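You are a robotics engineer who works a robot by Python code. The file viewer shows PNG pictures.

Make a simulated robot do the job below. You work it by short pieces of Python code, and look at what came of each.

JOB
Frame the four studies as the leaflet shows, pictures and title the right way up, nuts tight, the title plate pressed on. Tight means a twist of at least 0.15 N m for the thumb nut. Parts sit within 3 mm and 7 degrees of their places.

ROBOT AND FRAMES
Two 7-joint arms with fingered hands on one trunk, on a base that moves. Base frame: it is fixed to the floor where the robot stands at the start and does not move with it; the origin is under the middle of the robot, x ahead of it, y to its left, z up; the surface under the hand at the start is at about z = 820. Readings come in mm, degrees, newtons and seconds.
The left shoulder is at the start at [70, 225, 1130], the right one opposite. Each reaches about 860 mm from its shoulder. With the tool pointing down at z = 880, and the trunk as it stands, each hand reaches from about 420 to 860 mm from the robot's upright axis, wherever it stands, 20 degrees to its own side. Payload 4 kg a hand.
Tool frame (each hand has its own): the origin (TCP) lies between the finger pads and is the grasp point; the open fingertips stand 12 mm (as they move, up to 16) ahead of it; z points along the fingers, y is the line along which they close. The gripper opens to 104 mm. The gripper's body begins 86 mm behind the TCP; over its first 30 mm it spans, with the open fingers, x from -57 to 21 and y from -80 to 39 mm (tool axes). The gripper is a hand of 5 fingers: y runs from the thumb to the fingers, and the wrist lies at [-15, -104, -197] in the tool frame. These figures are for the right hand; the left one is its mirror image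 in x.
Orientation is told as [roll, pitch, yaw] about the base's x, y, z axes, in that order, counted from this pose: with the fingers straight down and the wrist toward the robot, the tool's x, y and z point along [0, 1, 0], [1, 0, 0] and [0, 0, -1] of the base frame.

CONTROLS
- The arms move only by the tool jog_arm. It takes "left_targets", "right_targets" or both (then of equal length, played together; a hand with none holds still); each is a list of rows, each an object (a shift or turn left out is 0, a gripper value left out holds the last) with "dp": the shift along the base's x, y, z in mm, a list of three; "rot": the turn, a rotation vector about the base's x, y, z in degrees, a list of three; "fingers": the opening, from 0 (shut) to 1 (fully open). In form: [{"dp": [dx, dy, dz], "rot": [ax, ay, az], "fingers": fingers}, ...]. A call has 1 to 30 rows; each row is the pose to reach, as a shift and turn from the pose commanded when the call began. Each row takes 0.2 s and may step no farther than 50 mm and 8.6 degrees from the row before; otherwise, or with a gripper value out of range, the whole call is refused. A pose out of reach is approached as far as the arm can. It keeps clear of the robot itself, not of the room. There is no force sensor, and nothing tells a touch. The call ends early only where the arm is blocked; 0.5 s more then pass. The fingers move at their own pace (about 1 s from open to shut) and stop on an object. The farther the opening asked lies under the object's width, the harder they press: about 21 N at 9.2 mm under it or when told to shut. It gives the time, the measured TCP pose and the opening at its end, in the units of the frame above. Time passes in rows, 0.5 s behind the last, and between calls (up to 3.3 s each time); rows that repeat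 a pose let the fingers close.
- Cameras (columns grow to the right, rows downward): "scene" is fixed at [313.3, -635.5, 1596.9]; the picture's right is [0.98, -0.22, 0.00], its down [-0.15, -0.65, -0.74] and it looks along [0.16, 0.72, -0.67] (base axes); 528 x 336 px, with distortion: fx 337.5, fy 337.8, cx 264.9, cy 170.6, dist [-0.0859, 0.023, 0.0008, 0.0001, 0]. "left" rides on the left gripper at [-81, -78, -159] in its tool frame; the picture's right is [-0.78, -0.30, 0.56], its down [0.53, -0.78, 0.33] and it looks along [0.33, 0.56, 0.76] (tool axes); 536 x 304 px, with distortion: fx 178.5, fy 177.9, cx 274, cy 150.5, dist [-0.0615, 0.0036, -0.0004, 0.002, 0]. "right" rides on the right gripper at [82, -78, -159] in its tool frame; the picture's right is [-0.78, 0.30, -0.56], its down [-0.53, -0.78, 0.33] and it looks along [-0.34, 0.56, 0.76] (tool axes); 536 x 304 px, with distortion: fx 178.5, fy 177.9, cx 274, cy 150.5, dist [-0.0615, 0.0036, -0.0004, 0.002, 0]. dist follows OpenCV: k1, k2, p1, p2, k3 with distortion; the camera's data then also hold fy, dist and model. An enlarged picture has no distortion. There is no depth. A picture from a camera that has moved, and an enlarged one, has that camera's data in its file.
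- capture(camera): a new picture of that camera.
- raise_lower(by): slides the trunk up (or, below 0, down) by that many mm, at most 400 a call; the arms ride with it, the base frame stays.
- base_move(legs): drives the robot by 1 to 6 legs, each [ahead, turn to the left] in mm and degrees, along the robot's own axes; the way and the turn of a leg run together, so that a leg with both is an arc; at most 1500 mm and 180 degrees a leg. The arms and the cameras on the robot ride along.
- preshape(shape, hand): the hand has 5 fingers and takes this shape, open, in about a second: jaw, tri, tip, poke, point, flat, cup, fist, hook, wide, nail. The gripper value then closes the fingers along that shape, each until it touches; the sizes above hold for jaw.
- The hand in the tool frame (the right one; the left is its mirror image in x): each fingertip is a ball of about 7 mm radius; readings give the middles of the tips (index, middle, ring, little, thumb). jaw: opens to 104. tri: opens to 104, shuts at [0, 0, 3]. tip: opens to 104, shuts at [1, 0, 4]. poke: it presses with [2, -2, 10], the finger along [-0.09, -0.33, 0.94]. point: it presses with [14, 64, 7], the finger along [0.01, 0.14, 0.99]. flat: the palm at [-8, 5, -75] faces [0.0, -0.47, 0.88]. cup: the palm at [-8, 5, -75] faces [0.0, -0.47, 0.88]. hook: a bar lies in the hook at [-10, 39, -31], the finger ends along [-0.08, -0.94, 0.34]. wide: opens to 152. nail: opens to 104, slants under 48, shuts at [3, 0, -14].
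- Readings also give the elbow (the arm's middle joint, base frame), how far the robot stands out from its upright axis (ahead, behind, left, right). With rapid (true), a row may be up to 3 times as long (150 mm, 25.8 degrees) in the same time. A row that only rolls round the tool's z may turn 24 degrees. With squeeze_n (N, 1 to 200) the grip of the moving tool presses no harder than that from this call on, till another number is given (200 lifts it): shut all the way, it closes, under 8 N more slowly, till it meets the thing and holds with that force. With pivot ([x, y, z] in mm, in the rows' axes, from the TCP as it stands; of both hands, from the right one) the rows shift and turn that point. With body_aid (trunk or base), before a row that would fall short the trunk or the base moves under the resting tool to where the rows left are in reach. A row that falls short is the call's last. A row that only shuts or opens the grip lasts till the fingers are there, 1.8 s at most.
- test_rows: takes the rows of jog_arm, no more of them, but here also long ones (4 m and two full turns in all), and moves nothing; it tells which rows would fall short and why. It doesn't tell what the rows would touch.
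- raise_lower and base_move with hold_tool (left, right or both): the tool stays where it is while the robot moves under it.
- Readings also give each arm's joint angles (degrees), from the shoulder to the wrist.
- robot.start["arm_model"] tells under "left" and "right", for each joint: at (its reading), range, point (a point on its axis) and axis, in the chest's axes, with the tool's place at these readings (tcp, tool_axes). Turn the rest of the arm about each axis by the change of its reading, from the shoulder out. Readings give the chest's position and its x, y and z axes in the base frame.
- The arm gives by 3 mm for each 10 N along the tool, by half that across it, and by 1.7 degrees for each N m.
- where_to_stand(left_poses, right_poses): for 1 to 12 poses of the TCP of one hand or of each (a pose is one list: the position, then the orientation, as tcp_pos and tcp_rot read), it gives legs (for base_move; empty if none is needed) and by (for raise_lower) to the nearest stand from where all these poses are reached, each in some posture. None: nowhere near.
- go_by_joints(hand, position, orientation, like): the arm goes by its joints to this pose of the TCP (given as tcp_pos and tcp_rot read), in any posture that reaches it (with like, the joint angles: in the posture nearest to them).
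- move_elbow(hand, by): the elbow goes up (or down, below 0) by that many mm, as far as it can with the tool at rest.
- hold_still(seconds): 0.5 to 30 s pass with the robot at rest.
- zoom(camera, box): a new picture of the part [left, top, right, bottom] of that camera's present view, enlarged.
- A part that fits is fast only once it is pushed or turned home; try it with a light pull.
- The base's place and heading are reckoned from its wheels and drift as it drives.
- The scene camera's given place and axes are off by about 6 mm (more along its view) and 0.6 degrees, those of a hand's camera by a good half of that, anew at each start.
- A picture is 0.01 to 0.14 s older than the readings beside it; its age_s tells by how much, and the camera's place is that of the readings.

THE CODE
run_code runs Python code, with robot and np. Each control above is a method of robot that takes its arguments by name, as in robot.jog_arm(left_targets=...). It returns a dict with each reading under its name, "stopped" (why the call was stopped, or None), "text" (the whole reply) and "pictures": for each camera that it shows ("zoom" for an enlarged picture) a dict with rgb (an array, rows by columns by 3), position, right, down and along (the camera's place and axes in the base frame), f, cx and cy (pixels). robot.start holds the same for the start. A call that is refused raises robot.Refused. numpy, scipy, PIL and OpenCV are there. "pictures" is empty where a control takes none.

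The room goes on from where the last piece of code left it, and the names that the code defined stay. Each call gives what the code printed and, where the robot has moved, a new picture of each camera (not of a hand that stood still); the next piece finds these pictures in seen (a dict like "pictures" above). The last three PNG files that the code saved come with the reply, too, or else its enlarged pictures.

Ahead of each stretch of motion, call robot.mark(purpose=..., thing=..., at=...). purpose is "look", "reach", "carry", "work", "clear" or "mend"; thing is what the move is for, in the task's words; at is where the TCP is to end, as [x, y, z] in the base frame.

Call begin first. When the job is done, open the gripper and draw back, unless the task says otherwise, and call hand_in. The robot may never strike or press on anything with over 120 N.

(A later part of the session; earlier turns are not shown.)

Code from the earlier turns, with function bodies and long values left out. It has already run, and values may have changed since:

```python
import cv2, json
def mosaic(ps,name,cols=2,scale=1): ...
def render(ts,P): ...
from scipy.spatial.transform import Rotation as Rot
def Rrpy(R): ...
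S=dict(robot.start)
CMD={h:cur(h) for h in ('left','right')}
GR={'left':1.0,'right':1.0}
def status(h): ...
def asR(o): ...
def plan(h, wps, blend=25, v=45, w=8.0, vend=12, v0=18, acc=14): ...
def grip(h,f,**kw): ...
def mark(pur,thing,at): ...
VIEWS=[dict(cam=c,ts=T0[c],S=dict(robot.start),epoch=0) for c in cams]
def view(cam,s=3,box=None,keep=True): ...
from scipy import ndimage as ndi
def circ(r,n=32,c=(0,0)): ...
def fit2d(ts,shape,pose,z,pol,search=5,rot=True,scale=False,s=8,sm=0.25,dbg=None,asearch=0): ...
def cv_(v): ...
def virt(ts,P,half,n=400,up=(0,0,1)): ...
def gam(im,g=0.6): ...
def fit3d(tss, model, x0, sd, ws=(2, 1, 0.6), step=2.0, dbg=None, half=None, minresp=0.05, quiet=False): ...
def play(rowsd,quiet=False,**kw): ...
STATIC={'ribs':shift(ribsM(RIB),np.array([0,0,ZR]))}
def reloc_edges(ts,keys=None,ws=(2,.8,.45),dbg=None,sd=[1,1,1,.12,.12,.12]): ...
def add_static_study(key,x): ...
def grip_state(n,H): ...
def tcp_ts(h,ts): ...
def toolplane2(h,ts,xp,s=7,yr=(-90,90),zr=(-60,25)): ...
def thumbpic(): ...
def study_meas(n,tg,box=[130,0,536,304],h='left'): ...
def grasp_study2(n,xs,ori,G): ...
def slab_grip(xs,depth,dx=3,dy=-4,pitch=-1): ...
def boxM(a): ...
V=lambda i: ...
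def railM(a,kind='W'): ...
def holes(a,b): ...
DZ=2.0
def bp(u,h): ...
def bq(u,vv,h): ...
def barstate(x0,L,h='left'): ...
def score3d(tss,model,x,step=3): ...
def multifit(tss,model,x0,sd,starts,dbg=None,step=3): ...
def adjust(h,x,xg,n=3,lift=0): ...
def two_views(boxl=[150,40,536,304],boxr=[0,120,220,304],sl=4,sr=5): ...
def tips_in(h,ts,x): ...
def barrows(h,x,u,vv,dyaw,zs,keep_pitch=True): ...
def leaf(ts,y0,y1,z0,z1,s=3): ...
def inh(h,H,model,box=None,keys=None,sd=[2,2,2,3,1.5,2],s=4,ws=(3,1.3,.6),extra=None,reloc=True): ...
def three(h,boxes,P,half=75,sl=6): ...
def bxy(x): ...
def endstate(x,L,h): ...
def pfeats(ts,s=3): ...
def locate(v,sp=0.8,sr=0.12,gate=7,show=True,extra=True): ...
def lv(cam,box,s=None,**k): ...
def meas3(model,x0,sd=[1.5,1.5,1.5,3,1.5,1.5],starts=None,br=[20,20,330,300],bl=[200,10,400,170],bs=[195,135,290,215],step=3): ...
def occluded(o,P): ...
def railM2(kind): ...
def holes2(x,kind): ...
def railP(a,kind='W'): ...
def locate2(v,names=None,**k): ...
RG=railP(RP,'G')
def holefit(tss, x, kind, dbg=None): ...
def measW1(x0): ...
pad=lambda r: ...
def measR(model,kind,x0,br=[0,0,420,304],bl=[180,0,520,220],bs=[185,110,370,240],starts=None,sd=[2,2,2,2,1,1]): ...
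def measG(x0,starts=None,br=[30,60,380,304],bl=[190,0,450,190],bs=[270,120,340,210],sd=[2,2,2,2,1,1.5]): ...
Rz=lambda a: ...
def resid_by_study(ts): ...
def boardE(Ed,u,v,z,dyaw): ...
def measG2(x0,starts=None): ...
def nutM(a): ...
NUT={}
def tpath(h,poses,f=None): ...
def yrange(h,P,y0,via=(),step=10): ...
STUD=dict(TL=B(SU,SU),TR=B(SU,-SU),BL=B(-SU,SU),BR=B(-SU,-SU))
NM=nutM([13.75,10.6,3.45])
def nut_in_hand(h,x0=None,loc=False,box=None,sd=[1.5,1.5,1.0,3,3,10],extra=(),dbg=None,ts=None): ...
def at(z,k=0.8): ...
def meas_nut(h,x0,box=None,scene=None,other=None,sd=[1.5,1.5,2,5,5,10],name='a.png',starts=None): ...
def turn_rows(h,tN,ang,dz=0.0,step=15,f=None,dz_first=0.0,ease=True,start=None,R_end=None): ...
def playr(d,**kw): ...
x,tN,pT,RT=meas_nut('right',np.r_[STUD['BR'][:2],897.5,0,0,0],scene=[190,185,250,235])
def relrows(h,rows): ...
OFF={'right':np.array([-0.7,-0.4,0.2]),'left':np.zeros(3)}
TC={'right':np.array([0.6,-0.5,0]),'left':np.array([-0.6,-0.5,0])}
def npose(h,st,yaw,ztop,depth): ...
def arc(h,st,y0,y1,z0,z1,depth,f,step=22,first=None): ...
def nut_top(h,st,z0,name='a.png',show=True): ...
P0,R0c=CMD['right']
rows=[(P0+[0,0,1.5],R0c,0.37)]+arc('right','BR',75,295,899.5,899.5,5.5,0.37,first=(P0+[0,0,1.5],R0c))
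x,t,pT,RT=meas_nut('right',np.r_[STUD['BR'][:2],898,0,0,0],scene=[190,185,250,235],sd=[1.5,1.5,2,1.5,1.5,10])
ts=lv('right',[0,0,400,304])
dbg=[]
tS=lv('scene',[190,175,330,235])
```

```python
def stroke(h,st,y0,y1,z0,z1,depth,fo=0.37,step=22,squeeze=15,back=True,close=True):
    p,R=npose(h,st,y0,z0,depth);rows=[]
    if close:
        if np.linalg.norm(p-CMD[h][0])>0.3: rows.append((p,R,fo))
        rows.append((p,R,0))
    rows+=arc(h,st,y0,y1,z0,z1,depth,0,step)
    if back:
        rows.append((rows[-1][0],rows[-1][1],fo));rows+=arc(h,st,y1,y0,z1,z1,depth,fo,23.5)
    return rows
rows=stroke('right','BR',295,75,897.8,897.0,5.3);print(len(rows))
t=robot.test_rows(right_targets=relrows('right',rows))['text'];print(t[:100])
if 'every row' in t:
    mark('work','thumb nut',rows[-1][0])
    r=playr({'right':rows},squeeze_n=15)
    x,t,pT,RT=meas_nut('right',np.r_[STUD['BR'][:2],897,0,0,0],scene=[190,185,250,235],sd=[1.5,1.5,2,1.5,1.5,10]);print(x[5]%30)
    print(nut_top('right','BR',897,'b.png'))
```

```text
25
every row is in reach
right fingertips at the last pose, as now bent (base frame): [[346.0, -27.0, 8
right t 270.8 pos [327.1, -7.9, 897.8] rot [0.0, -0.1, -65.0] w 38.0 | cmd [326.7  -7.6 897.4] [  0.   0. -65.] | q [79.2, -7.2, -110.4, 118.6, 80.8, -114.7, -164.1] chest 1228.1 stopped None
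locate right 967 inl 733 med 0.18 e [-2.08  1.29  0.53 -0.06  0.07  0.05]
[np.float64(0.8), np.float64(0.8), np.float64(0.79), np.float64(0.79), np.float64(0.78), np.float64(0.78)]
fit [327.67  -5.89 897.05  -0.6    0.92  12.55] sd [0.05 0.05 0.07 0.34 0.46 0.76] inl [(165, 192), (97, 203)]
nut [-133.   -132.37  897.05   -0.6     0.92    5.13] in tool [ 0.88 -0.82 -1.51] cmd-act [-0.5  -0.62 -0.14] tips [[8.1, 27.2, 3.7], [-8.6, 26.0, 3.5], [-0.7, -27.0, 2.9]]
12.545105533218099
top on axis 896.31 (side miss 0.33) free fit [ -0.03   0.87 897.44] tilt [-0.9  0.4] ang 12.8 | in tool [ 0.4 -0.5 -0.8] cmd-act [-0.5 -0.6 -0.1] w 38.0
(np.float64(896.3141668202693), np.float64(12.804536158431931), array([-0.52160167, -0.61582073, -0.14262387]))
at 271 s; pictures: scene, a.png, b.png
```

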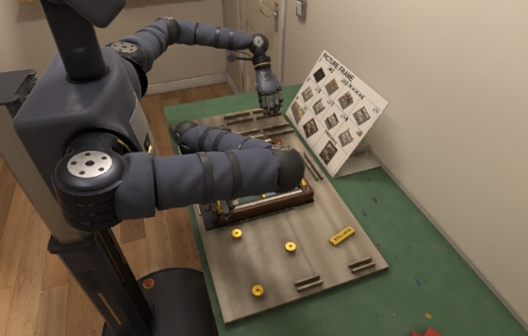

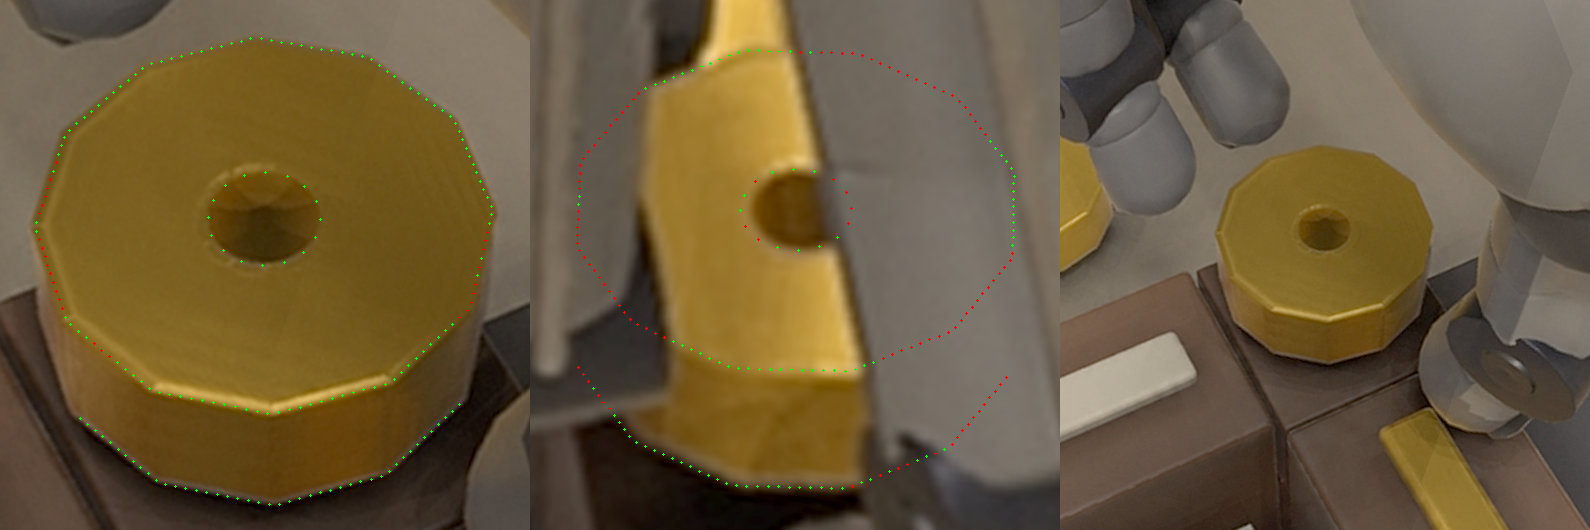

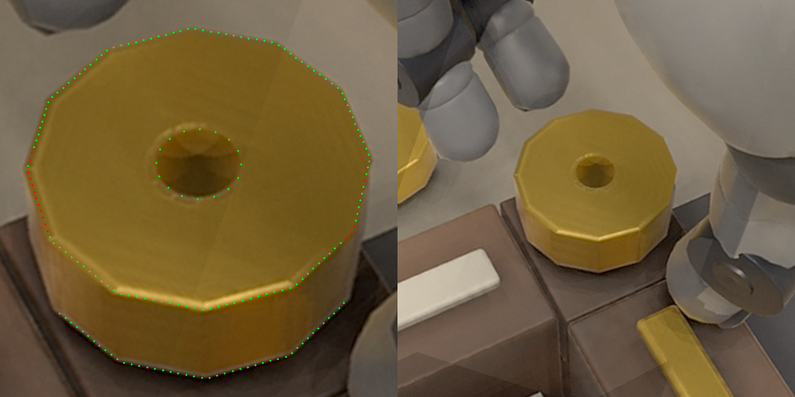

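```python
OFF['right']=np.array([-0.5,-0.1,0.0]);zt=897.05;TOT={'BR':440}
def dep(z): return min(5.3,z-890.6)
y0=295
for k in range(3):
    rows=stroke('right','BR',y0,65,zt,zt-0.64,dep(zt-0.64),back=False)
    rows.append((rows[-1][0],rows[-1][1],0.37));rows+=arc('right','BR',65,300,zt-0.64,zt-0.64,dep(zt-1.28),0.37,23.5)
    t=robot.test_rows(right_targets=relrows('right',rows))['text']
    if 'every row' not in t: print(t[:300]);break
    mark('work','thumb nut',rows[-1][0])
    r=playr({'right':rows},squeeze_n=15);TOT['BR']+=y0-65;y0=300
    if r['bad']: break
    x,t,pT,RT=meas_nut('right',np.r_[STUD['BR'][:2],zt-0.6,0,0,0],scene=[190,185,250,235],sd=[1.5,1.5,2,1.5,1.5,10]);print('ang',x[5]%30,TOT)
    zt-=0.64
    if abs(x[2]-zt)>0.7: break
```

```text
right t 277.9 pos [328.3, -8.8, 898.7] rot [-0.2, 0.0, -60.0] w 37.8 | cmd [327.   -7.3 896.7] [  0.   0. -60.] | q [79.6, -7.3, -110.7, 120.1, 78.7, -115.2, -167.8] chest 1227.3 stopped None
locate right 1122 inl 793 med 0.19 e [-1.26  0.37 -1.    0.05  0.02  0.07]
[np.float64(0.82), np.float64(0.82), np.float64(0.81), np.float64(0.81), np.float64(0.81), np.float64(0.8)]
fit [327.87  -5.87 896.34  -0.16   0.97  26.42] sd [0.05 0.05 0.07 0.37 0.37 0.73] inl [(174, 203), (105, 214)]
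nut [-132.8  -132.38  896.34   -0.16    0.97   19.01] in tool [ 0.05 -0.93  0.08] cmd-act [-1.3  -0.64 -1.69] tips [[8.5, 25.7, 3.6], [-8.6, 26.0, 3.5], [0.3, -27.7, 2.5]]
ang 26.41993483262127 {'BR': 670}
right t 285.1 pos [327.9, -5.7, 897.5] rot [0.0, 0.1, -60.0] w 39.7 | cmd [327.   -7.3 896.7] [  0.   0. -60.] | q [80.6, -7.7, -111.1, 120.2, 79.3, -114.2, -167.5] chest 1225.0 stopped None
locate right 1076 inl 778 med 0.23 e [-1.16  0.21 -0.71  0.09  0.03  0.1 ]
[np.float64(0.82), np.float64(0.82), np.float64(0.82), np.float64(0.82), np.float64(0.82), np.float64(0.81)]
fit [327.92  -5.85 895.7   -0.02   1.4    5.64] sd [0.05 0.05 0.07 0.34 0.43 0.72] inl [(171, 203), (109, 203)]
nut [-132.75 -132.37  895.7    -0.02    1.4    -1.78] in tool [-0.22 -0.06 -1.03] cmd-act [-1.16 -1.56  0.07] tips [[8.5, 25.7, 3.6], [-8.6, 26.0, 3.5], [0.3, -27.7, 2.5]]
ang 5.637360473068183 {'BR': 905}
right t 292.0 pos [327.9, -6.7, 897.8] rot [-0.1, 0.0, -59.8] w 38.4 | cmd [327.   -7.3 896.7] [  0.   0. -60.] | q [80.2, -7.6, -111.3, 120.2, 78.7, -114.3, -168.0] chest 1228.9 stopped None
locate right 1141 inl 805 med 0.19 e [-0.8   1.06 -0.75 -0.01  0.11  0.13]
[np.float64(0.82), np.float64(0.82), np.float64(0.82), np.float64(0.82), np.float64(0.81), np.float64(0.8)]
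fit [327.88  -5.96 894.98  -0.33   0.97  13.38] sd [0.05 0.05 0.07 0.34 0.43 0.77] inl [(161, 192), (100, 203)]
nut [-132.8  -132.47  894.98   -0.33    0.97    5.96] in tool [ 0.32 -0.61 -0.01] cmd-act [-0.94 -0.7  -0.23] tips [[8.5, 25.7, 3.6], [-8.6, 26.0, 3.5], [-0.6, -27.1, 2.9]]
ang 13.375733190227242 {'BR': 1140}
at 292 s; pictures: scene, right, a.png
```

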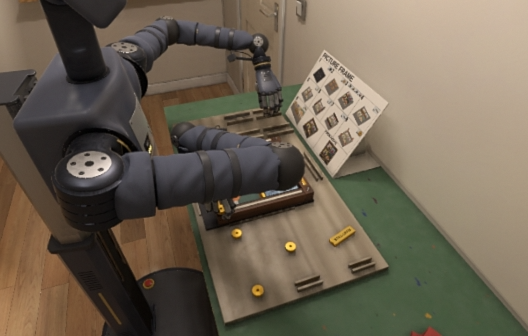

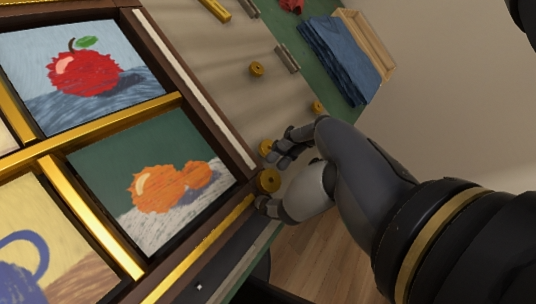

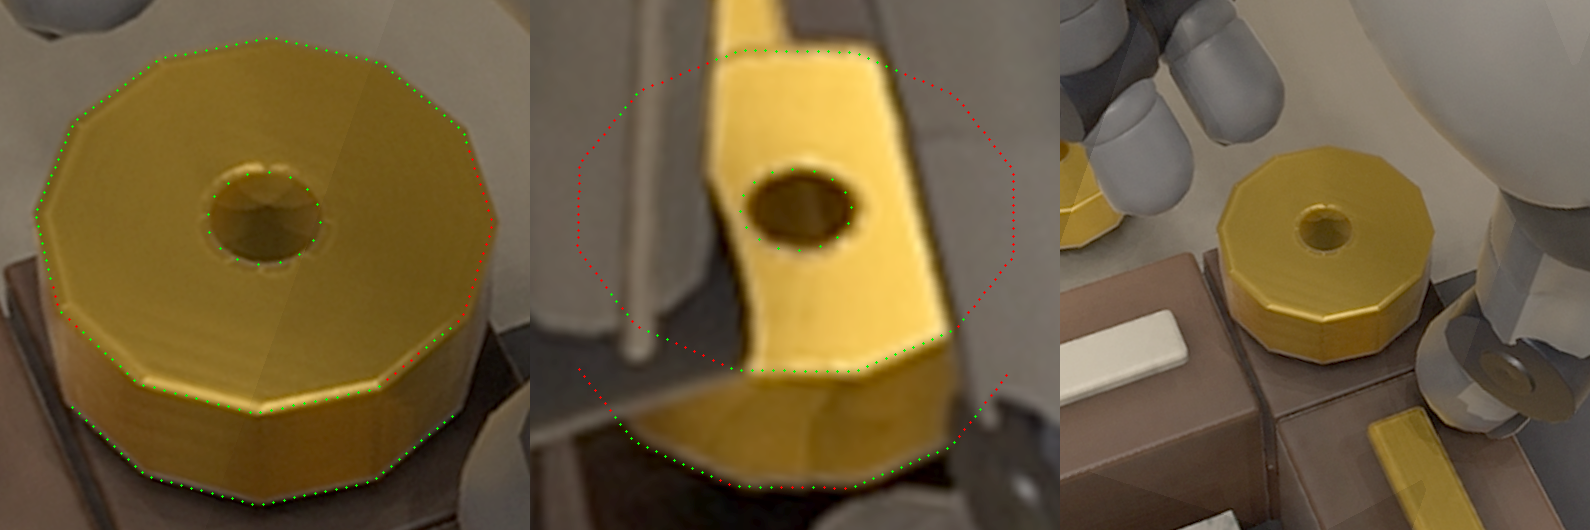

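```python
def inhand_ang(h,st,z0,name='a.png'):
    z,a,off=nut_top(h,st,z0,name);yw=Rrpy(CMD[h][1])[2];print('   yaw %.1f rel ang %.1f'%(yw,(a-yw)%30),[S[h+'_fingertips'][i] for i in(0,1,4)]);return (a-yw)%30
p,R=npose('right','BR',300,894.8,4.2)
mark('work','thumb nut',p)
r=play({'right':[(p,R,0)]},squeeze_n=200,quiet=True)
a0=inhand_ang('right','BR',894.8,'a.png')
r=playr({'right':arc('right','BR',300,180,894.8,894.6,4.1,0,20)},quiet=True);TOT['BR']+=120
a1=inhand_ang('right','BR',894.6,'b.png')
if abs((a1-a0+15)%30-15)<4:
    r=playr({'right':arc('right','BR',180,65,894.6,894.3,4.0,0,20)},quiet=True);TOT['BR']+=115
    a2=inhand_ang('right','BR',894.3,'c.png')
```

```text
top on axis 894.39 (side miss 0.05) free fit [  0.12   0.66 895.32] tilt [-1.   0.8] ang 13.4 | in tool [-0.1 -0.1  0.1] cmd-act [-0.9 -0.8 -0.4] w 20.7
   yaw -60.0 rel ang 13.4 [[9.0, 15.7, 3.8], [-9.7, 14.3, 3.7], [-0.1, -19.6, 3.0]]
top on axis 896.63 (side miss 0.63) free fit [  0.56   0.33 896.86] tilt [-0.1 -0.7] ang 19.3 | in tool [ 1.  -0.5 -1.9] cmd-act [-1.  -0.9 -0.8] w 16.6
   yaw 180.0 rel ang 19.3 [[9.2, 14.6, 4.1], [-9.7, 14.3, 3.7], [-2.9, -18.1, 2.1]]
at 295 s; pictures: scene, right, a.png, b.png
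```

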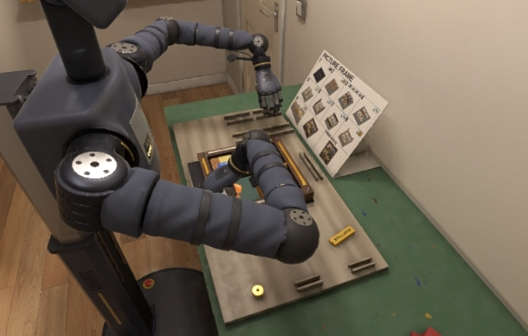

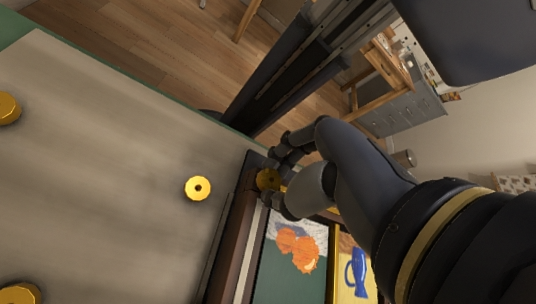

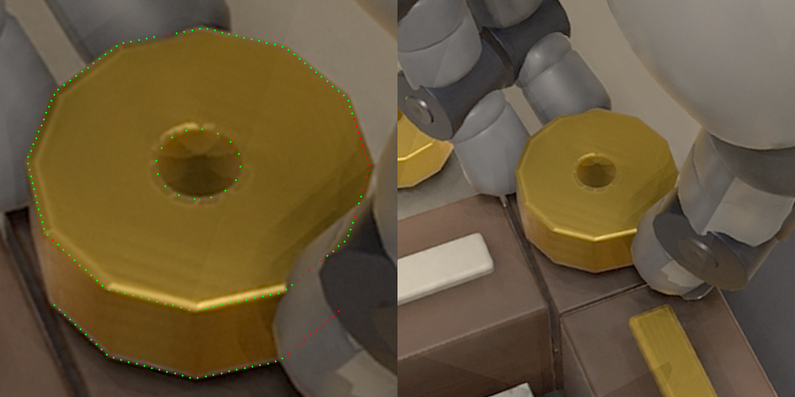

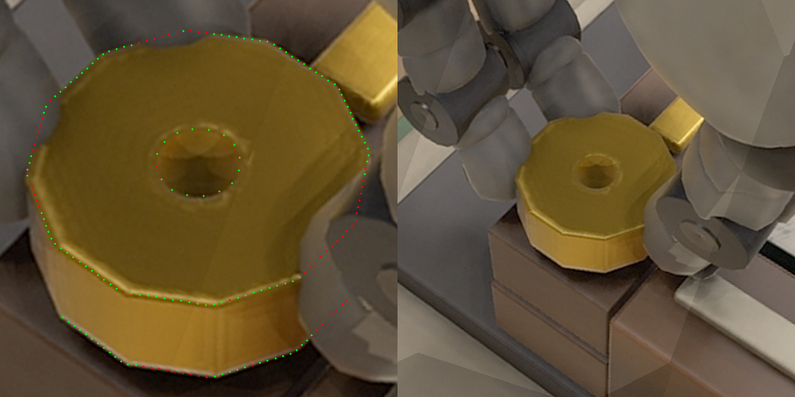

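```python
r=playr({'right':arc('right','BR',180,135,894.6,894.5,4.0,0,15)},quiet=True);TOT['BR']+=45
a2=inhand_ang('right','BR',894.5,'a.png')
x,t,pT,RT=meas_nut('right',np.r_[STUD['BR'][:2],894.6,0,0,0],scene=[190,185,250,235],sd=[1.5,1.5,2,1.5,1.5,10],name='b.png')
```

```text
top on axis 896.82 (side miss 0.12) free fit [ -0.12  -0.11 896.97] tilt [-0.   0.8] ang 0.8 | in tool [ 2.2 -0.7 -2.1] cmd-act [-1.4 -1.4 -0.7] w 17.1
   yaw 135.0 rel ang 15.8 [[8.9, 16.1, 3.6], [-9.0, 13.0, 2.8], [-1.8, -17.9, 3.0]]
locate right 303 inl 280 med 0.07 e [ 0.05 -1.19  0.94  0.07  0.08  0.17]
[np.float64(0.89), np.float64(0.89), np.float64(0.88), np.float64(0.88), np.float64(0.87), np.float64(0.87)]
fit [327.99  -4.2  892.88   0.6   -0.39   1.76] sd [0.05 0.24 0.33 0.37 0.52 0.97] inl [(103, 192), (159, 214)]
nut [-132.47 -130.74  892.88    0.6    -0.39   -5.65] in tool [0.31 0.68 1.88] cmd-act [-1.37 -1.36 -0.75] tips [[8.9, 16.1, 3.6], [-9.0, 13.0, 2.8], [-1.8, -17.9, 3.0]]
at 296 s; pictures: scene, right, a.png, b.png
```

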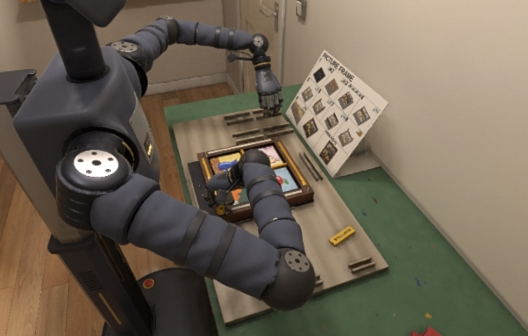

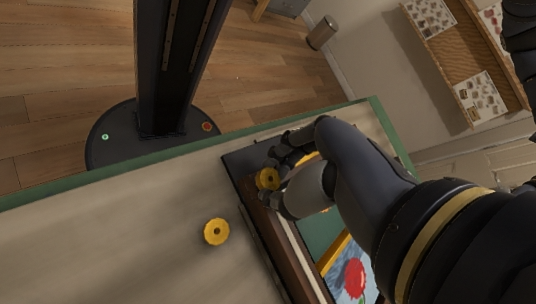

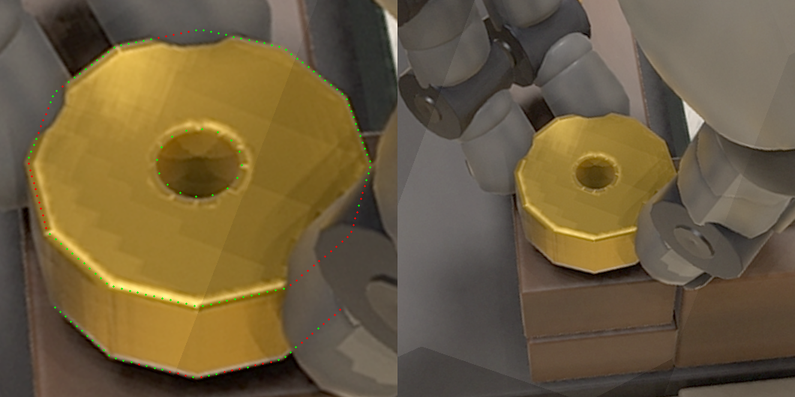

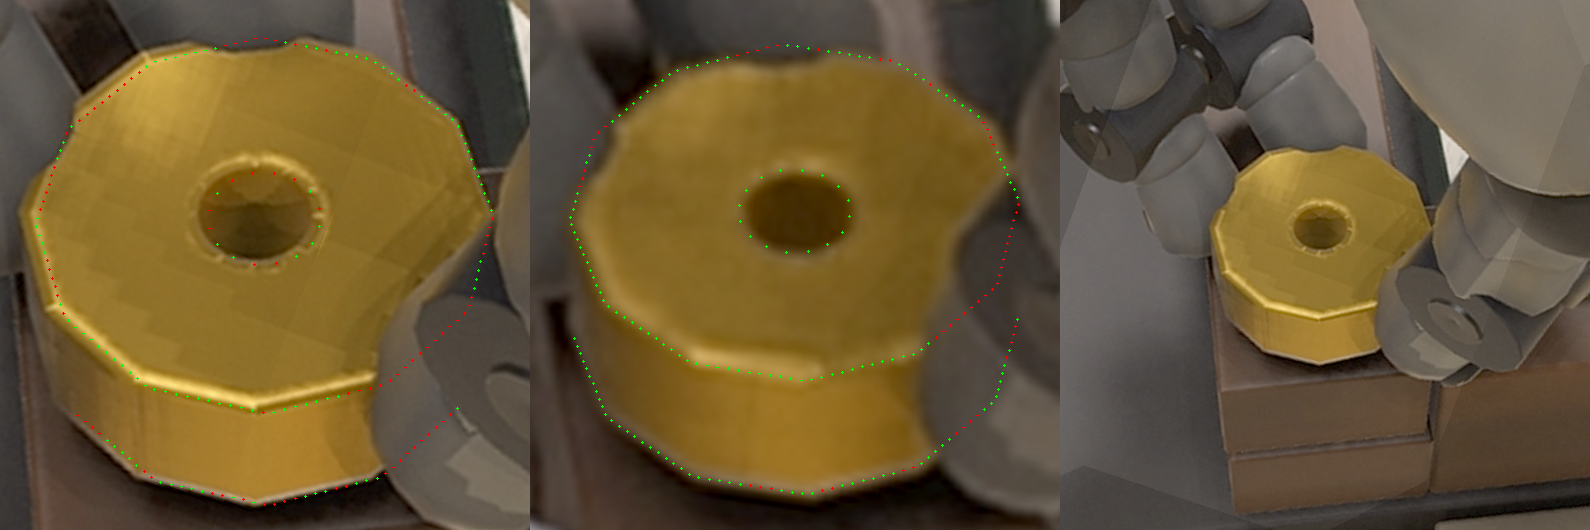

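```python
r=playr({'right':arc('right','BR',135,66,894.5,894.3,3.9,0,18)},quiet=True);TOT['BR']+=69
a3=inhand_ang('right','BR',894.5,'a.png');status('right')
```

```text
top on axis 895.92 (side miss 0.77) free fit [ -0.44   0.65 896.15] tilt [-0.6 -0.7] ang 18.4 | in tool [ 3.2 -0.4 -1.2] cmd-act [-2.6  0.4 -0.8] w 17.0
   yaw 66.0 rel ang 12.4 [[8.9, 16.1, 3.6], [-9.1, 12.1, 2.9], [1.8, -18.0, 3.0]]
right t 298.0 pos [330.3, -6.8, 896.5] rot [0.2, -0.2, 65.6] w 17.0 | cmd [328.   -6.4 895.9] [ 0.  0. 66.] | q [50.6, 38.6, -89.0, 141.9, 30.8, -68.3, 36.8] chest 1229.5 stopped None
at 298 s; pictures: scene, right, a.png
```

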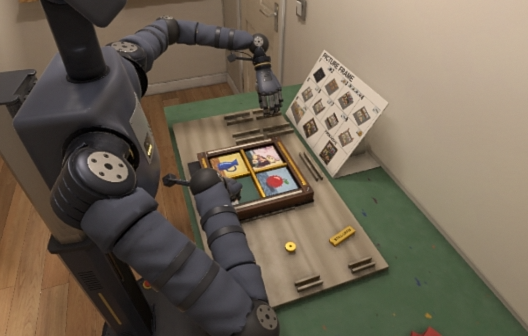

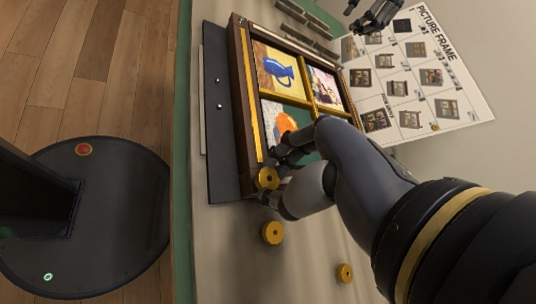

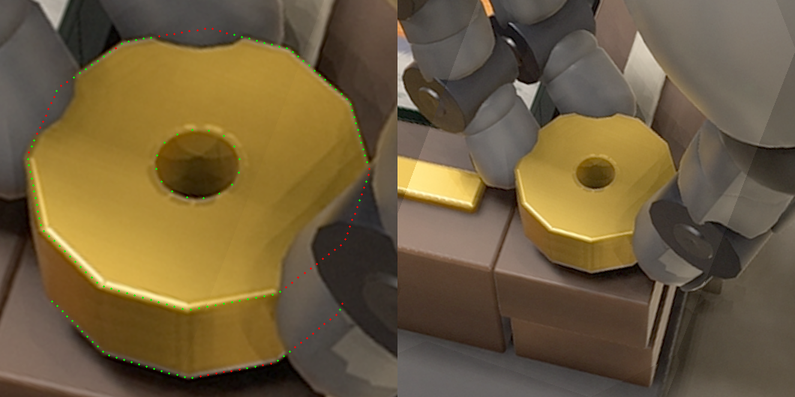

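```python
rows=[(CMD['right'][0],CMD['right'][1],0.37)]+arc('right','BR',66,300,894.3,894.3,3.9,0.37,23.5)
r=playr({'right':rows},quiet=True)
x,t,pT,RT=meas_nut('right',np.r_[STUD['BR'][:2],894.3,0,0,0],scene=[190,185,250,235],sd=[1.5,1.5,2,1.5,1.5,10],name='c.png');print(x[5]%30)
r=grip('right',0,quiet=True)
a0=inhand_ang('right','BR',894.3,'a.png')
r=playr({'right':arc('right','BR',300,225,894.3,894.1,3.8,0,18)},quiet=True);TOT['BR']+=75
a1=inhand_ang('right','BR',894.1,'b.png');print(TOT)
```

```text
locate right 1084 inl 783 med 0.22 e [-2.    0.08 -0.85  0.12 -0.04  0.02]
[np.float64(0.82), np.float64(0.82), np.float64(0.82), np.float64(0.82), np.float64(0.8), np.float64(0.8)]
fit [327.85  -5.72 894.55  -0.71   0.53  18.2 ] sd [0.05 0.05 0.07 0.31 0.4  0.72] inl [(183, 192), (91, 203)]
nut [-132.81 -132.23  894.55   -0.71    0.53   10.79] in tool [ 0.75 -0.6  -1.76] cmd-act [-0.51 -0.72  1.11] tips [[8.7, 25.8, 4.5], [-9.4, 26.5, 3.9], [0.1, -27.1, 1.9]]
18.201453284405616
top on axis 893.53 (side miss 0.06) free fit [  0.12   0.7  894.5 ] tilt [-0.9  0.8] ang 18.1 | in tool [ 0.4  0.2 -1. ] cmd-act [-0.3 -0.8  1.4] w 20.0
   yaw -60.0 rel ang 18.1 [[9.0, 15.7, 3.5], [-9.4, 14.3, 2.6], [1.4, -18.6, 3.7]]
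top on axis 895.71 (side miss 0.91) free fit [  0.1    0.91 895.87] tilt [-0.6 -0.8] ang 7.8 | in tool [ 0.8 -0.3 -2.2] cmd-act [-0.5 -1.3  0.3] w 17.6
   yaw -135.0 rel ang 22.8 [[9.0, 15.7, 3.5], [-10.1, 13.0, 3.6], [-0.5, -17.6, 2.7]]
{'BR': 1449}
at 306 s; pictures: scene, right, c.png, a.png, b.png
```

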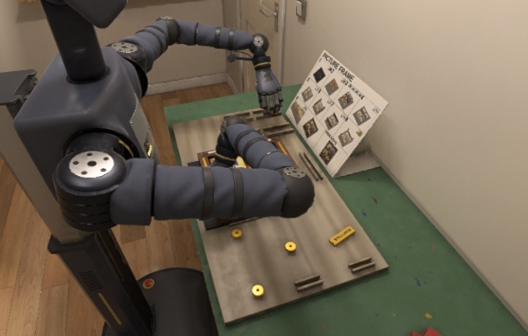

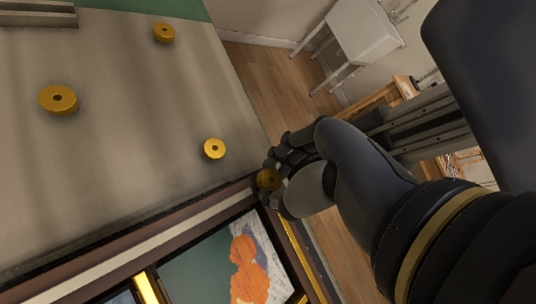

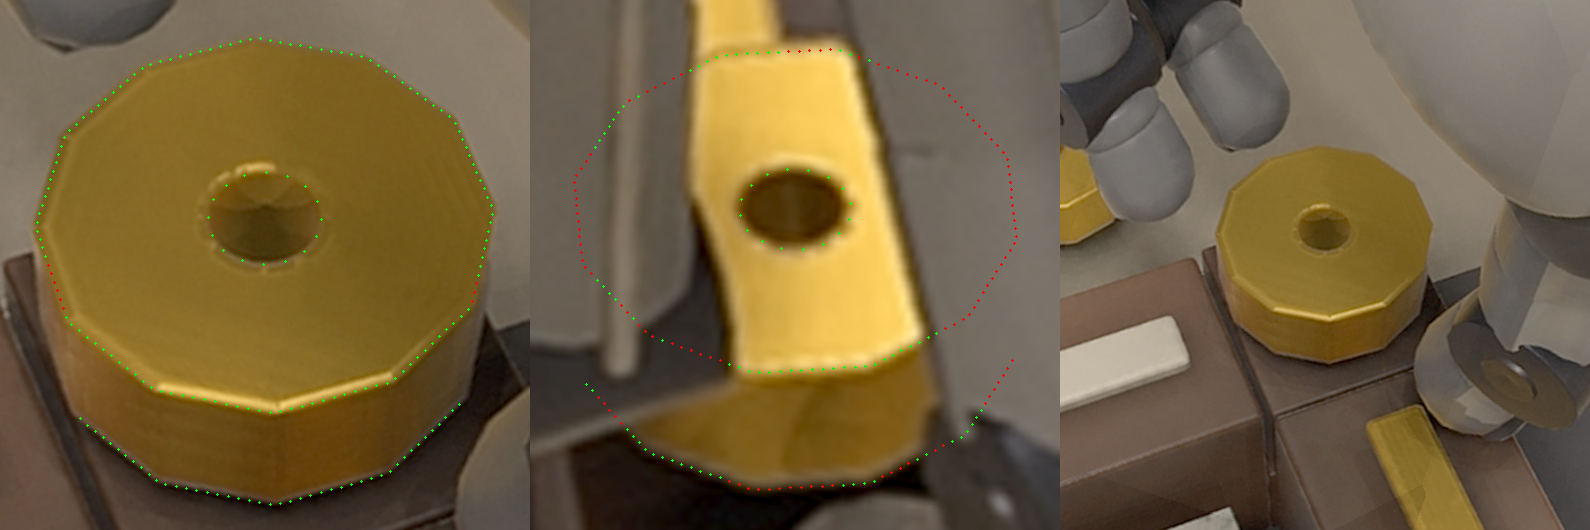

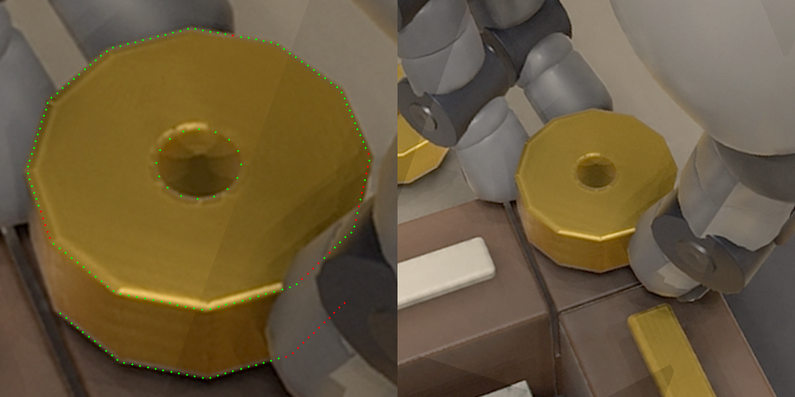

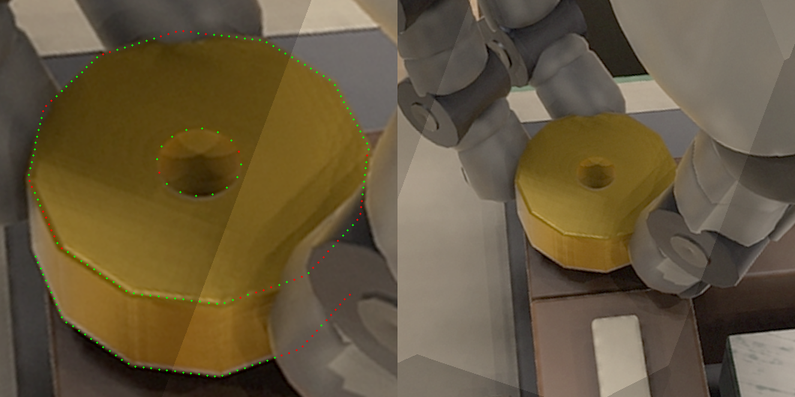

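```python
r=playr({'right':arc('right','BR',225,150,894.1,894.0,3.7,0,18)},quiet=True);TOT['BR']+=75
a2=inhand_ang('right','BR',894.1,'a.png');status('right')
if -5<(a2-a1+15)%30-15<2.5:
    r=playr({'right':arc('right','BR',150,75,894.0,893.8,3.6,0,18)},quiet=True);TOT['BR']+=75
    a3=inhand_ang('right','BR',894.1,'b.png');status('right')
print(TOT)
```

```text
top on axis 896.27 (side miss 0.46) free fit [  0.4    0.3  896.03] tilt [-1.1 -0.3] ang 10.4 | in tool [ 1.4 -0.9 -3.4] cmd-act [-0.9 -1.1  0.9] w 17.5
   yaw 150.0 rel ang 10.4 [[9.0, 15.7, 3.5], [-9.6, 14.0, 2.3], [-1.7, -17.8, 2.3]]
right t 307.4 pos [327.3, -4.4, 896.5] rot [0.1, -0.2, 149.8] w 17.5 | cmd [327.1  -5.8 895.8] [  0.   0. 150.] | q [72.1, 26.0, -97.0, 116.2, 102.9, -66.4, -66.6] chest 1228.0 stopped None
{'BR': 1524}
at 307 s; pictures: scene, right, a.png
```

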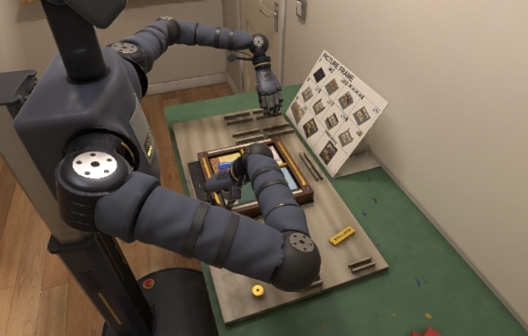

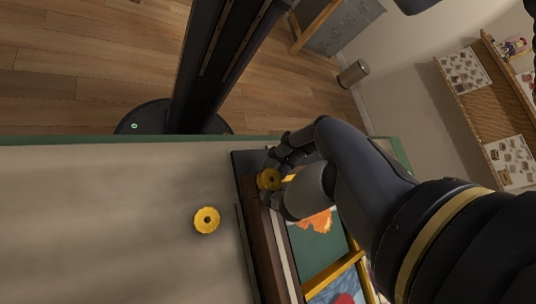

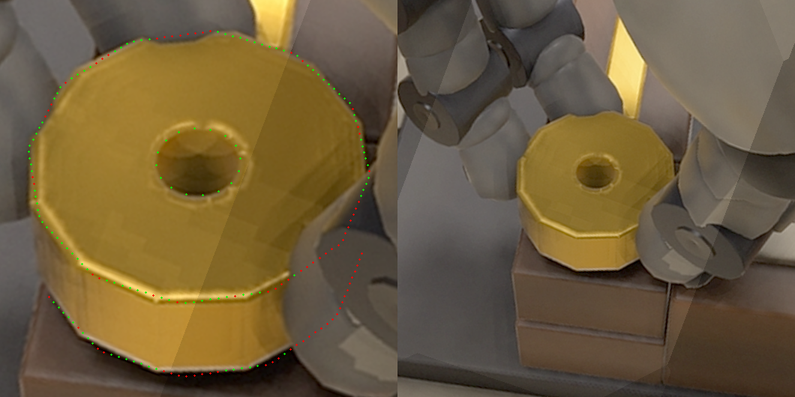

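```python
def nut_ang(ts,P,dbg=None):
    # P: centre of the top face. Angle (mod 30) of a corner, from the directions of the rim's edges
    s=14;g=np.arange(-18,18,1/s);X,Y=np.meshgrid(g,g,indexing='ij')
    im=render(ts,np.stack([P[0]+X,P[1]+Y,np.full_like(X,P[2])],-1));L=np.log(im.astype(np.float32)+15)
    Gx=np.stack([ndi.gaussian_filter(L[...,c],0.3*s,order=(1,0)) for c in range(3)]);Gy=np.stack([ndi.gaussian_filter(L[...,c],0.3*s,order=(0,1)) for c in range(3)])
    J=((Gx+1j*Gy)**2).sum(0)*s*s;th=np.angle(J)/2;mag=np.sqrt(abs(J));r=np.hypot(X,Y);ph=np.arctan2(Y,X)
    d=(th-ph+np.pi/2)%np.pi-np.pi/2;m=(r>12.2)&(r<15)&(abs(d)<np.radians(20))
    w=np.minimum(mag,0.5)*m;c=(w*np.exp(12j*th)).sum()/w.sum();a=(np.degrees(np.angle(c))/12+15)%30
    if dbg is not None:
        I=gam(im,0.7).copy()
        for k in range(12):
            t=np.radians(a+30*k);cv2.circle(I,(int((14.1*np.sin(t)+18)*s),int((14.1*np.cos(t)+18)*s)),3,(0,255,0),-1)
        dbg.append(I[::-1,::-1])
    return a,abs(c)
def nut_state(h,st,z0,name='a.png'):
    v=view(h,5,[0,0,400,304] if h=='right' else [136,0,536,304],keep=False);ts=locate(v,show=False)
    z=view(h,6,[225,150,310,215] if h=='right' else [235,150,320,215],keep=False);z['e']=v.get('e',0);tz=cv_(z);dbg=[]
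    c=STUD[st];f=fit2d(tz,circ(3.45),[c[0],c[1],0],z0,0,3.0,rot=False,scale=True)
    P=np.r_[f['p'][:2],z0] if f is not None and f['inl']>0.5 else np.r_[c[:2],z0]
    a,q=nut_ang(tz,P,dbg);pT,RT=tcp_ts(h,ts);yw=Rrpy(CMD[h][1])[2]
    print('centre off',(P-c)[:2].round(2),'ang %.1f (q %.2f) yaw cmd %.1f rel %.1f | twist read %.2f cam %.2f'%(a,q,yw,(a-yw)%30,(S[h+'_tcp_rot'][2]-yw+180)%360-180,(Rrpy(RT)[2]-yw+180)%360-180),'cmd-act',(CMD[h][0]-pT).round(1),[S[h+'_fingertips'][i] for i in(0,1,4)])
    dbg.append(gam(virt(ts,P-[0,0,8],35,504)['rgb']));mosaic(dbg,name,2,0.8);return a,(a-yw)%30
nut_state('right','BR',895.5)
```

```text
centre off [0.24 0.66] ang 1.7 (q 0.39) yaw cmd 150.0 rel 1.7 | twist read -0.20 cam -0.03 cmd-act [-0.9 -1.1  0.9] [[9.0, 15.7, 3.5], [-9.6, 14.0, 2.3], [-1.7, -17.8, 2.3]]
at 307 s; pictures: a.png
```

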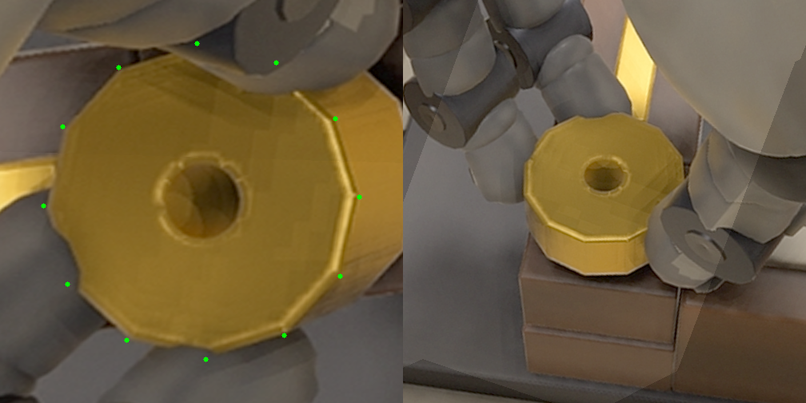

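```python
r=playr({'right':arc('right','BR',150,130,894.0,894.0,3.8,0,10)},quiet=True);TOT['BR']+=20
nut_state('right','BR',895.0)
```

```text
centre off [-0.37  0.86] ang 13.8 (q 0.40) yaw cmd 130.0 rel 3.8 | twist read 0.20 cam 0.26 cmd-act [-0.3 -0.4  0.1] [[9.0, 15.7, 3.5], [-9.6, 14.0, 2.3], [-1.7, -17.8, 2.3]]
at 308 s; pictures: scene, right, a.png
```

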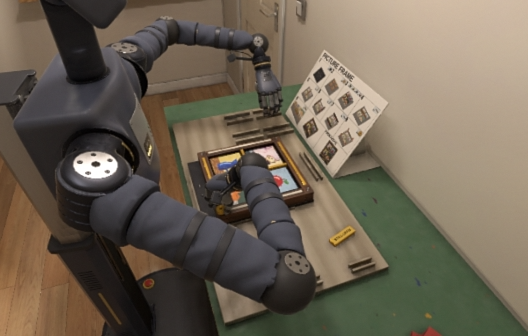

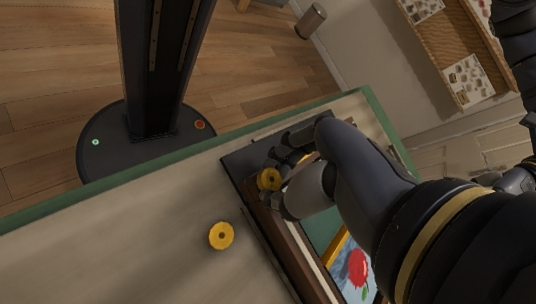

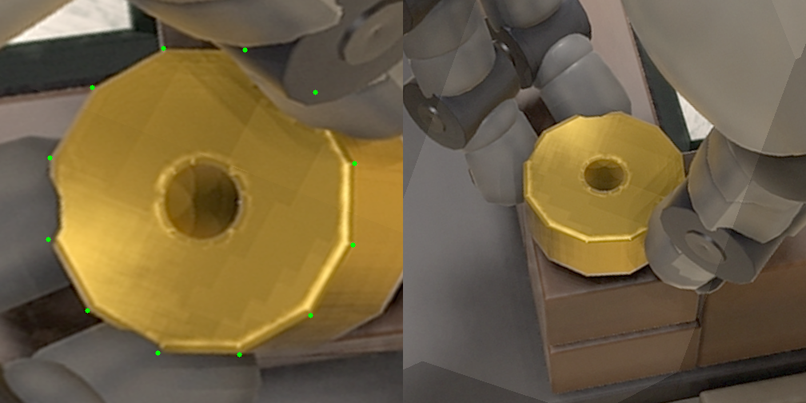

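```python
r=playr({'right':arc('right','BR',130,105,894.0,893.9,3.8,0,12.5)},quiet=True);TOT['BR']+=25
a,rel=nut_state('right','BR',895.0,'a.png')
if abs((rel-3.8+15)%30-15)<8:
    r=playr({'right':arc('right','BR',105,66,893.9,893.8,3.7,0,13)},quiet=True);TOT['BR']+=39
    a,rel=nut_state('right','BR',895.0,'b.png')
print(TOT)
```

```text
centre off [0.1  0.77] ang 27.9 (q 0.42) yaw cmd 105.0 rel 12.9 | twist read 0.60 cam 0.76 cmd-act [-1.  -0.9  0.6] [[8.8, 15.1, 3.8], [-9.6, 14.0, 2.3], [-2.7, -17.9, 2.7]]
{'BR': 1569}
at 309 s; pictures: scene, right, a.png
```

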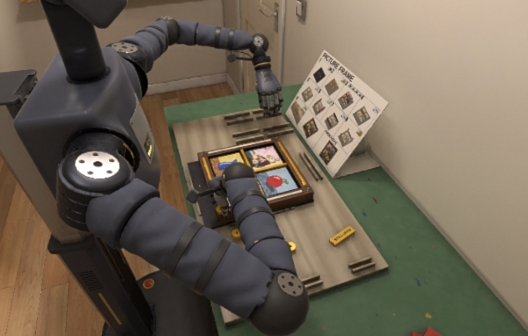

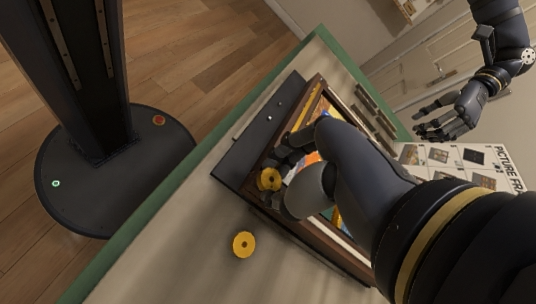

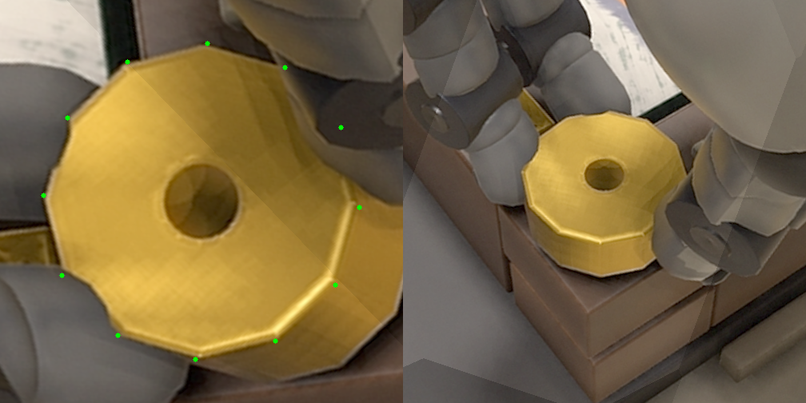

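```python
r=playr({'right':arc('right','BR',105,85,893.9,893.8,3.8,0,10)},quiet=True);TOT['BR']+=20
a,rel=nut_state('right','BR',895.0,'a.png');status('right')
tS=lv('scene',[190,125,330,235]);t3=reloc_edges(tS,['W2','W1','G1'],ws=(2,.8,.45),sd=[2,2,.1,.02,.02,1])
```

```text
centre off [0.15 0.88] ang 19.4 (q 0.38) yaw cmd 85.0 rel 24.4 | twist read 0.50 cam 0.66 cmd-act [-3.  -0.3  0.2] [[8.9, 15.8, 4.0], [-10.5, 11.0, 1.4], [-2.9, -17.1, 2.2]]
right t 310.4 pos [330.3, -5.4, 894.5] rot [-0.1, -0.2, 85.5] w 16.4 | cmd [327.9  -6.2 895.5] [ 0.  0. 85.] | q [60.6, 39.9, -94.0, 137.3, 48.6, -55.1, 15.1] chest 1227.4 stopped None
board seen off by [-0.55 -0.59  0.18  0.09  0.   -0.23]
at 310 s; pictures: scene, right, a.png
```

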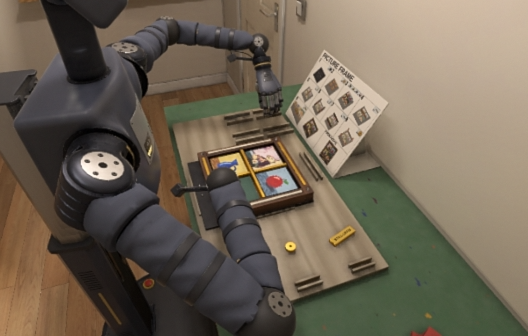

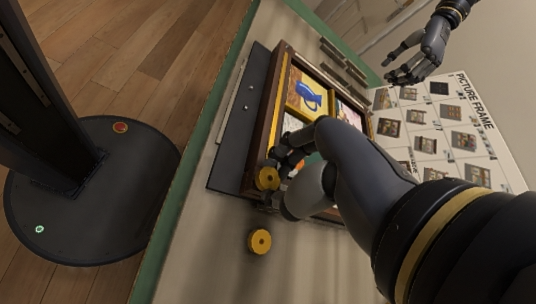

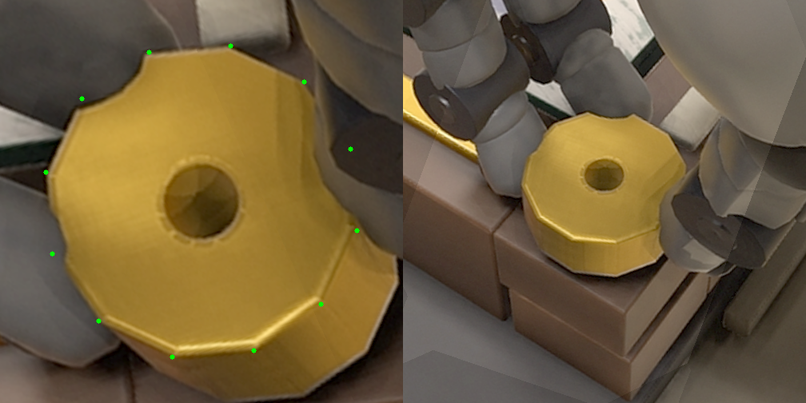

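```python
r=playr({'right':arc('right','BR',85,66,893.8,893.8,3.8,0,10)},quiet=True);TOT['BR']+=19
a,rel=nut_state('right','BR',895.0,'a.png');status('right')
tS=lv('scene',[190,125,330,235]);dbg=[];t3=reloc_edges(tS,['W2','W1','G1'],ws=(2,.8,.45),sd=[2,2,.1,.02,.02,1],dbg=dbg);mosaic(dbg,'b.png',1)
v=view('left',5,[190,0,520,190],keep=False);tl=locate(v)
```

```text
centre off [-0.04  0.85] ang 17.0 (q 0.45) yaw cmd 66.0 rel 11.0 | twist read 0.00 cam 0.16 cmd-act [-7.7  2.3  0.6] [[7.1, 16.6, 3.9], [-9.1, 6.7, 0.6], [-1.3, -15.1, 1.2]]
right t 311.4 pos [335.1, -8.2, 894.5] rot [-0.5, -0.3, 66.0] w 15.7 | cmd [328.   -6.4 895.5] [ 0.  0. 66.] | q [52.1, 38.8, -90.2, 141.8, 30.4, -67.6, 37.2] chest 1227.0 stopped None
board seen off by [-0.54 -0.85  0.23  0.13  0.   -0.19]
locate left 2677 inl 2367 med 0.14 e [-0.09  0.17  0.51 -0.13 -0.06 -0.17]
at 311 s; pictures: scene, right, a.png, b.png
```

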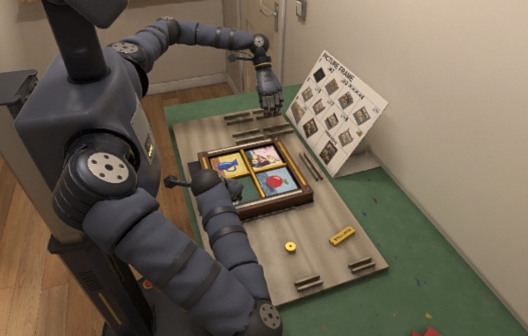

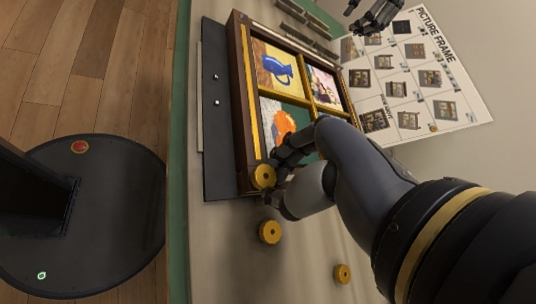

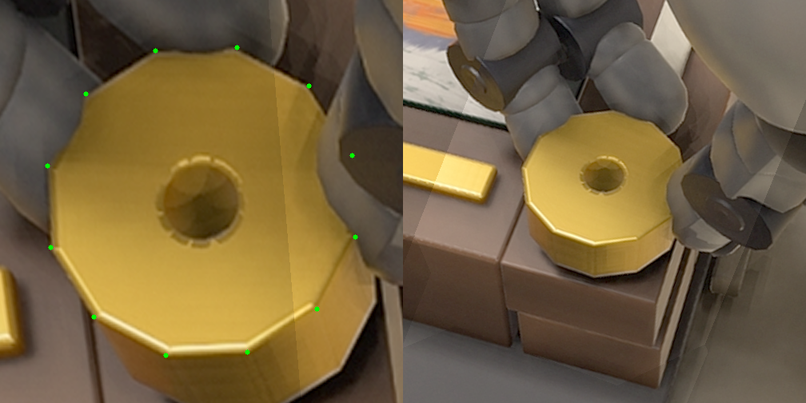

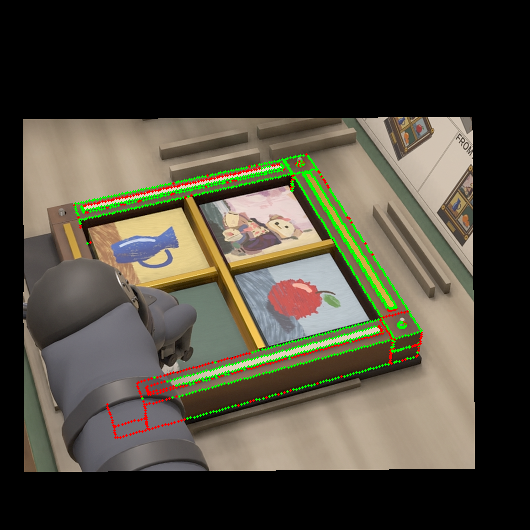

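```python
P0,R0c=CMD['right']
rr=[(P0,R0c,0.45),(P0+[0,0,6],R0c,0.45)]
sv=CMD['right'];CMD['right']=(rr[-1][0],R0c);GR['right']=0.45
Pw=np.array([385,-275,925.])
rr+=plan('right',[(P0+[0,0,35],75,0.45),(Pw,119,0.42)],blend=12,v0=10,vend=10);CMD['right']=sv;GR['right']=0
t=robot.test_rows(right_targets=relrows('right',rr))['text'];print(t[:100])
if 'every row' in t:
    mark('clear','thumb nut',Pw)
    r=play({'right':rr})
tS=lv('scene',[185,125,330,240]);dbg=[];t3=reloc_edges(tS,['W2','W1','G1','G2'],ws=(2,.8,.45),sd=[2,2,.1,.02,.02,1],dbg=dbg);resid_by_study(tS)
x=fit3d([tS],lambda a:NM,[*STUD['BR'][:2],894,0,0,17],[1,1,.2,.1,.1,3],ws=(2,1,.6),dbg=dbg);print(bxy(x).round(2));mosaic(dbg,'a.png',2)
for i,yws in ((0,(-120,-90,-60)),(1,(-120,-90,-60))):
    for yw in yws: print(i,yw,tpath('left',[(CMD['left'][0],-82),([NUT[i][0],NUT[i][1],930],yw),([NUT[i][0],NUT[i][1],848],yw)]))
print('BL',yrange('left',STUD['BL']+[0,0,896],-120))
```

```text
every row is in reach
right fingertips at the last pose, as now bent (base frame): [[372.0, -264.0, 
right t 315.3 pos [385.9, -275.5, 925.0] rot [-0.5, -0.1, 118.9] w 43.7 | cmd [ 385. -275.  925.] [  0.   0. 119.] | q [68.8, 78.5, -86.8, 118.5, 116.0, -71.5, -88.6] chest 1227.8 stopped None
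board seen off by [-0.22 -0.68  0.13  0.14  0.02 -0.04]
TL [(0, 91, [-0.28, -0.09]), (1, 186, [-0.34, -0.14]), (2, 316, [-0.35, -0.36])]
TR [(0, 115, [-0.83, -0.74]), (1, 20, [-0.73, -1.07]), (2, 276, [-0.8, -0.73])]
BL [(0, 122, [-0.25, 0.34]), (1, 177, [-0.28, 0.31]), (2, 229, [-0.26, 0.33])]
BR [(0, 167, [-0.89, -0.38]), (1, 292, [-0.94, -0.56]), (2, 334, [-0.92, -0.34])]
fit [327.02  -5.62 894.05   0.03  -0.02  17.85] sd [0.07 0.19 0.2  0.1  0.1  1.33] inl [(195, 203)]
[-133.61 -132.02  894.05    0.03   -0.02   10.44]
0 -120 (None, None)
0 -90 (None, None)
0 -60 (None, None)
1 -120 (None, None)
1 -90 (None, None)
1 -60 (None, None)
BL [(-250, 'joint 4 at its end (1 is at the shoulder)'), (-70, 'joint 4 at its end (1 is at the shoulder)')]
at 315 s; pictures: scene, right, a.png
```

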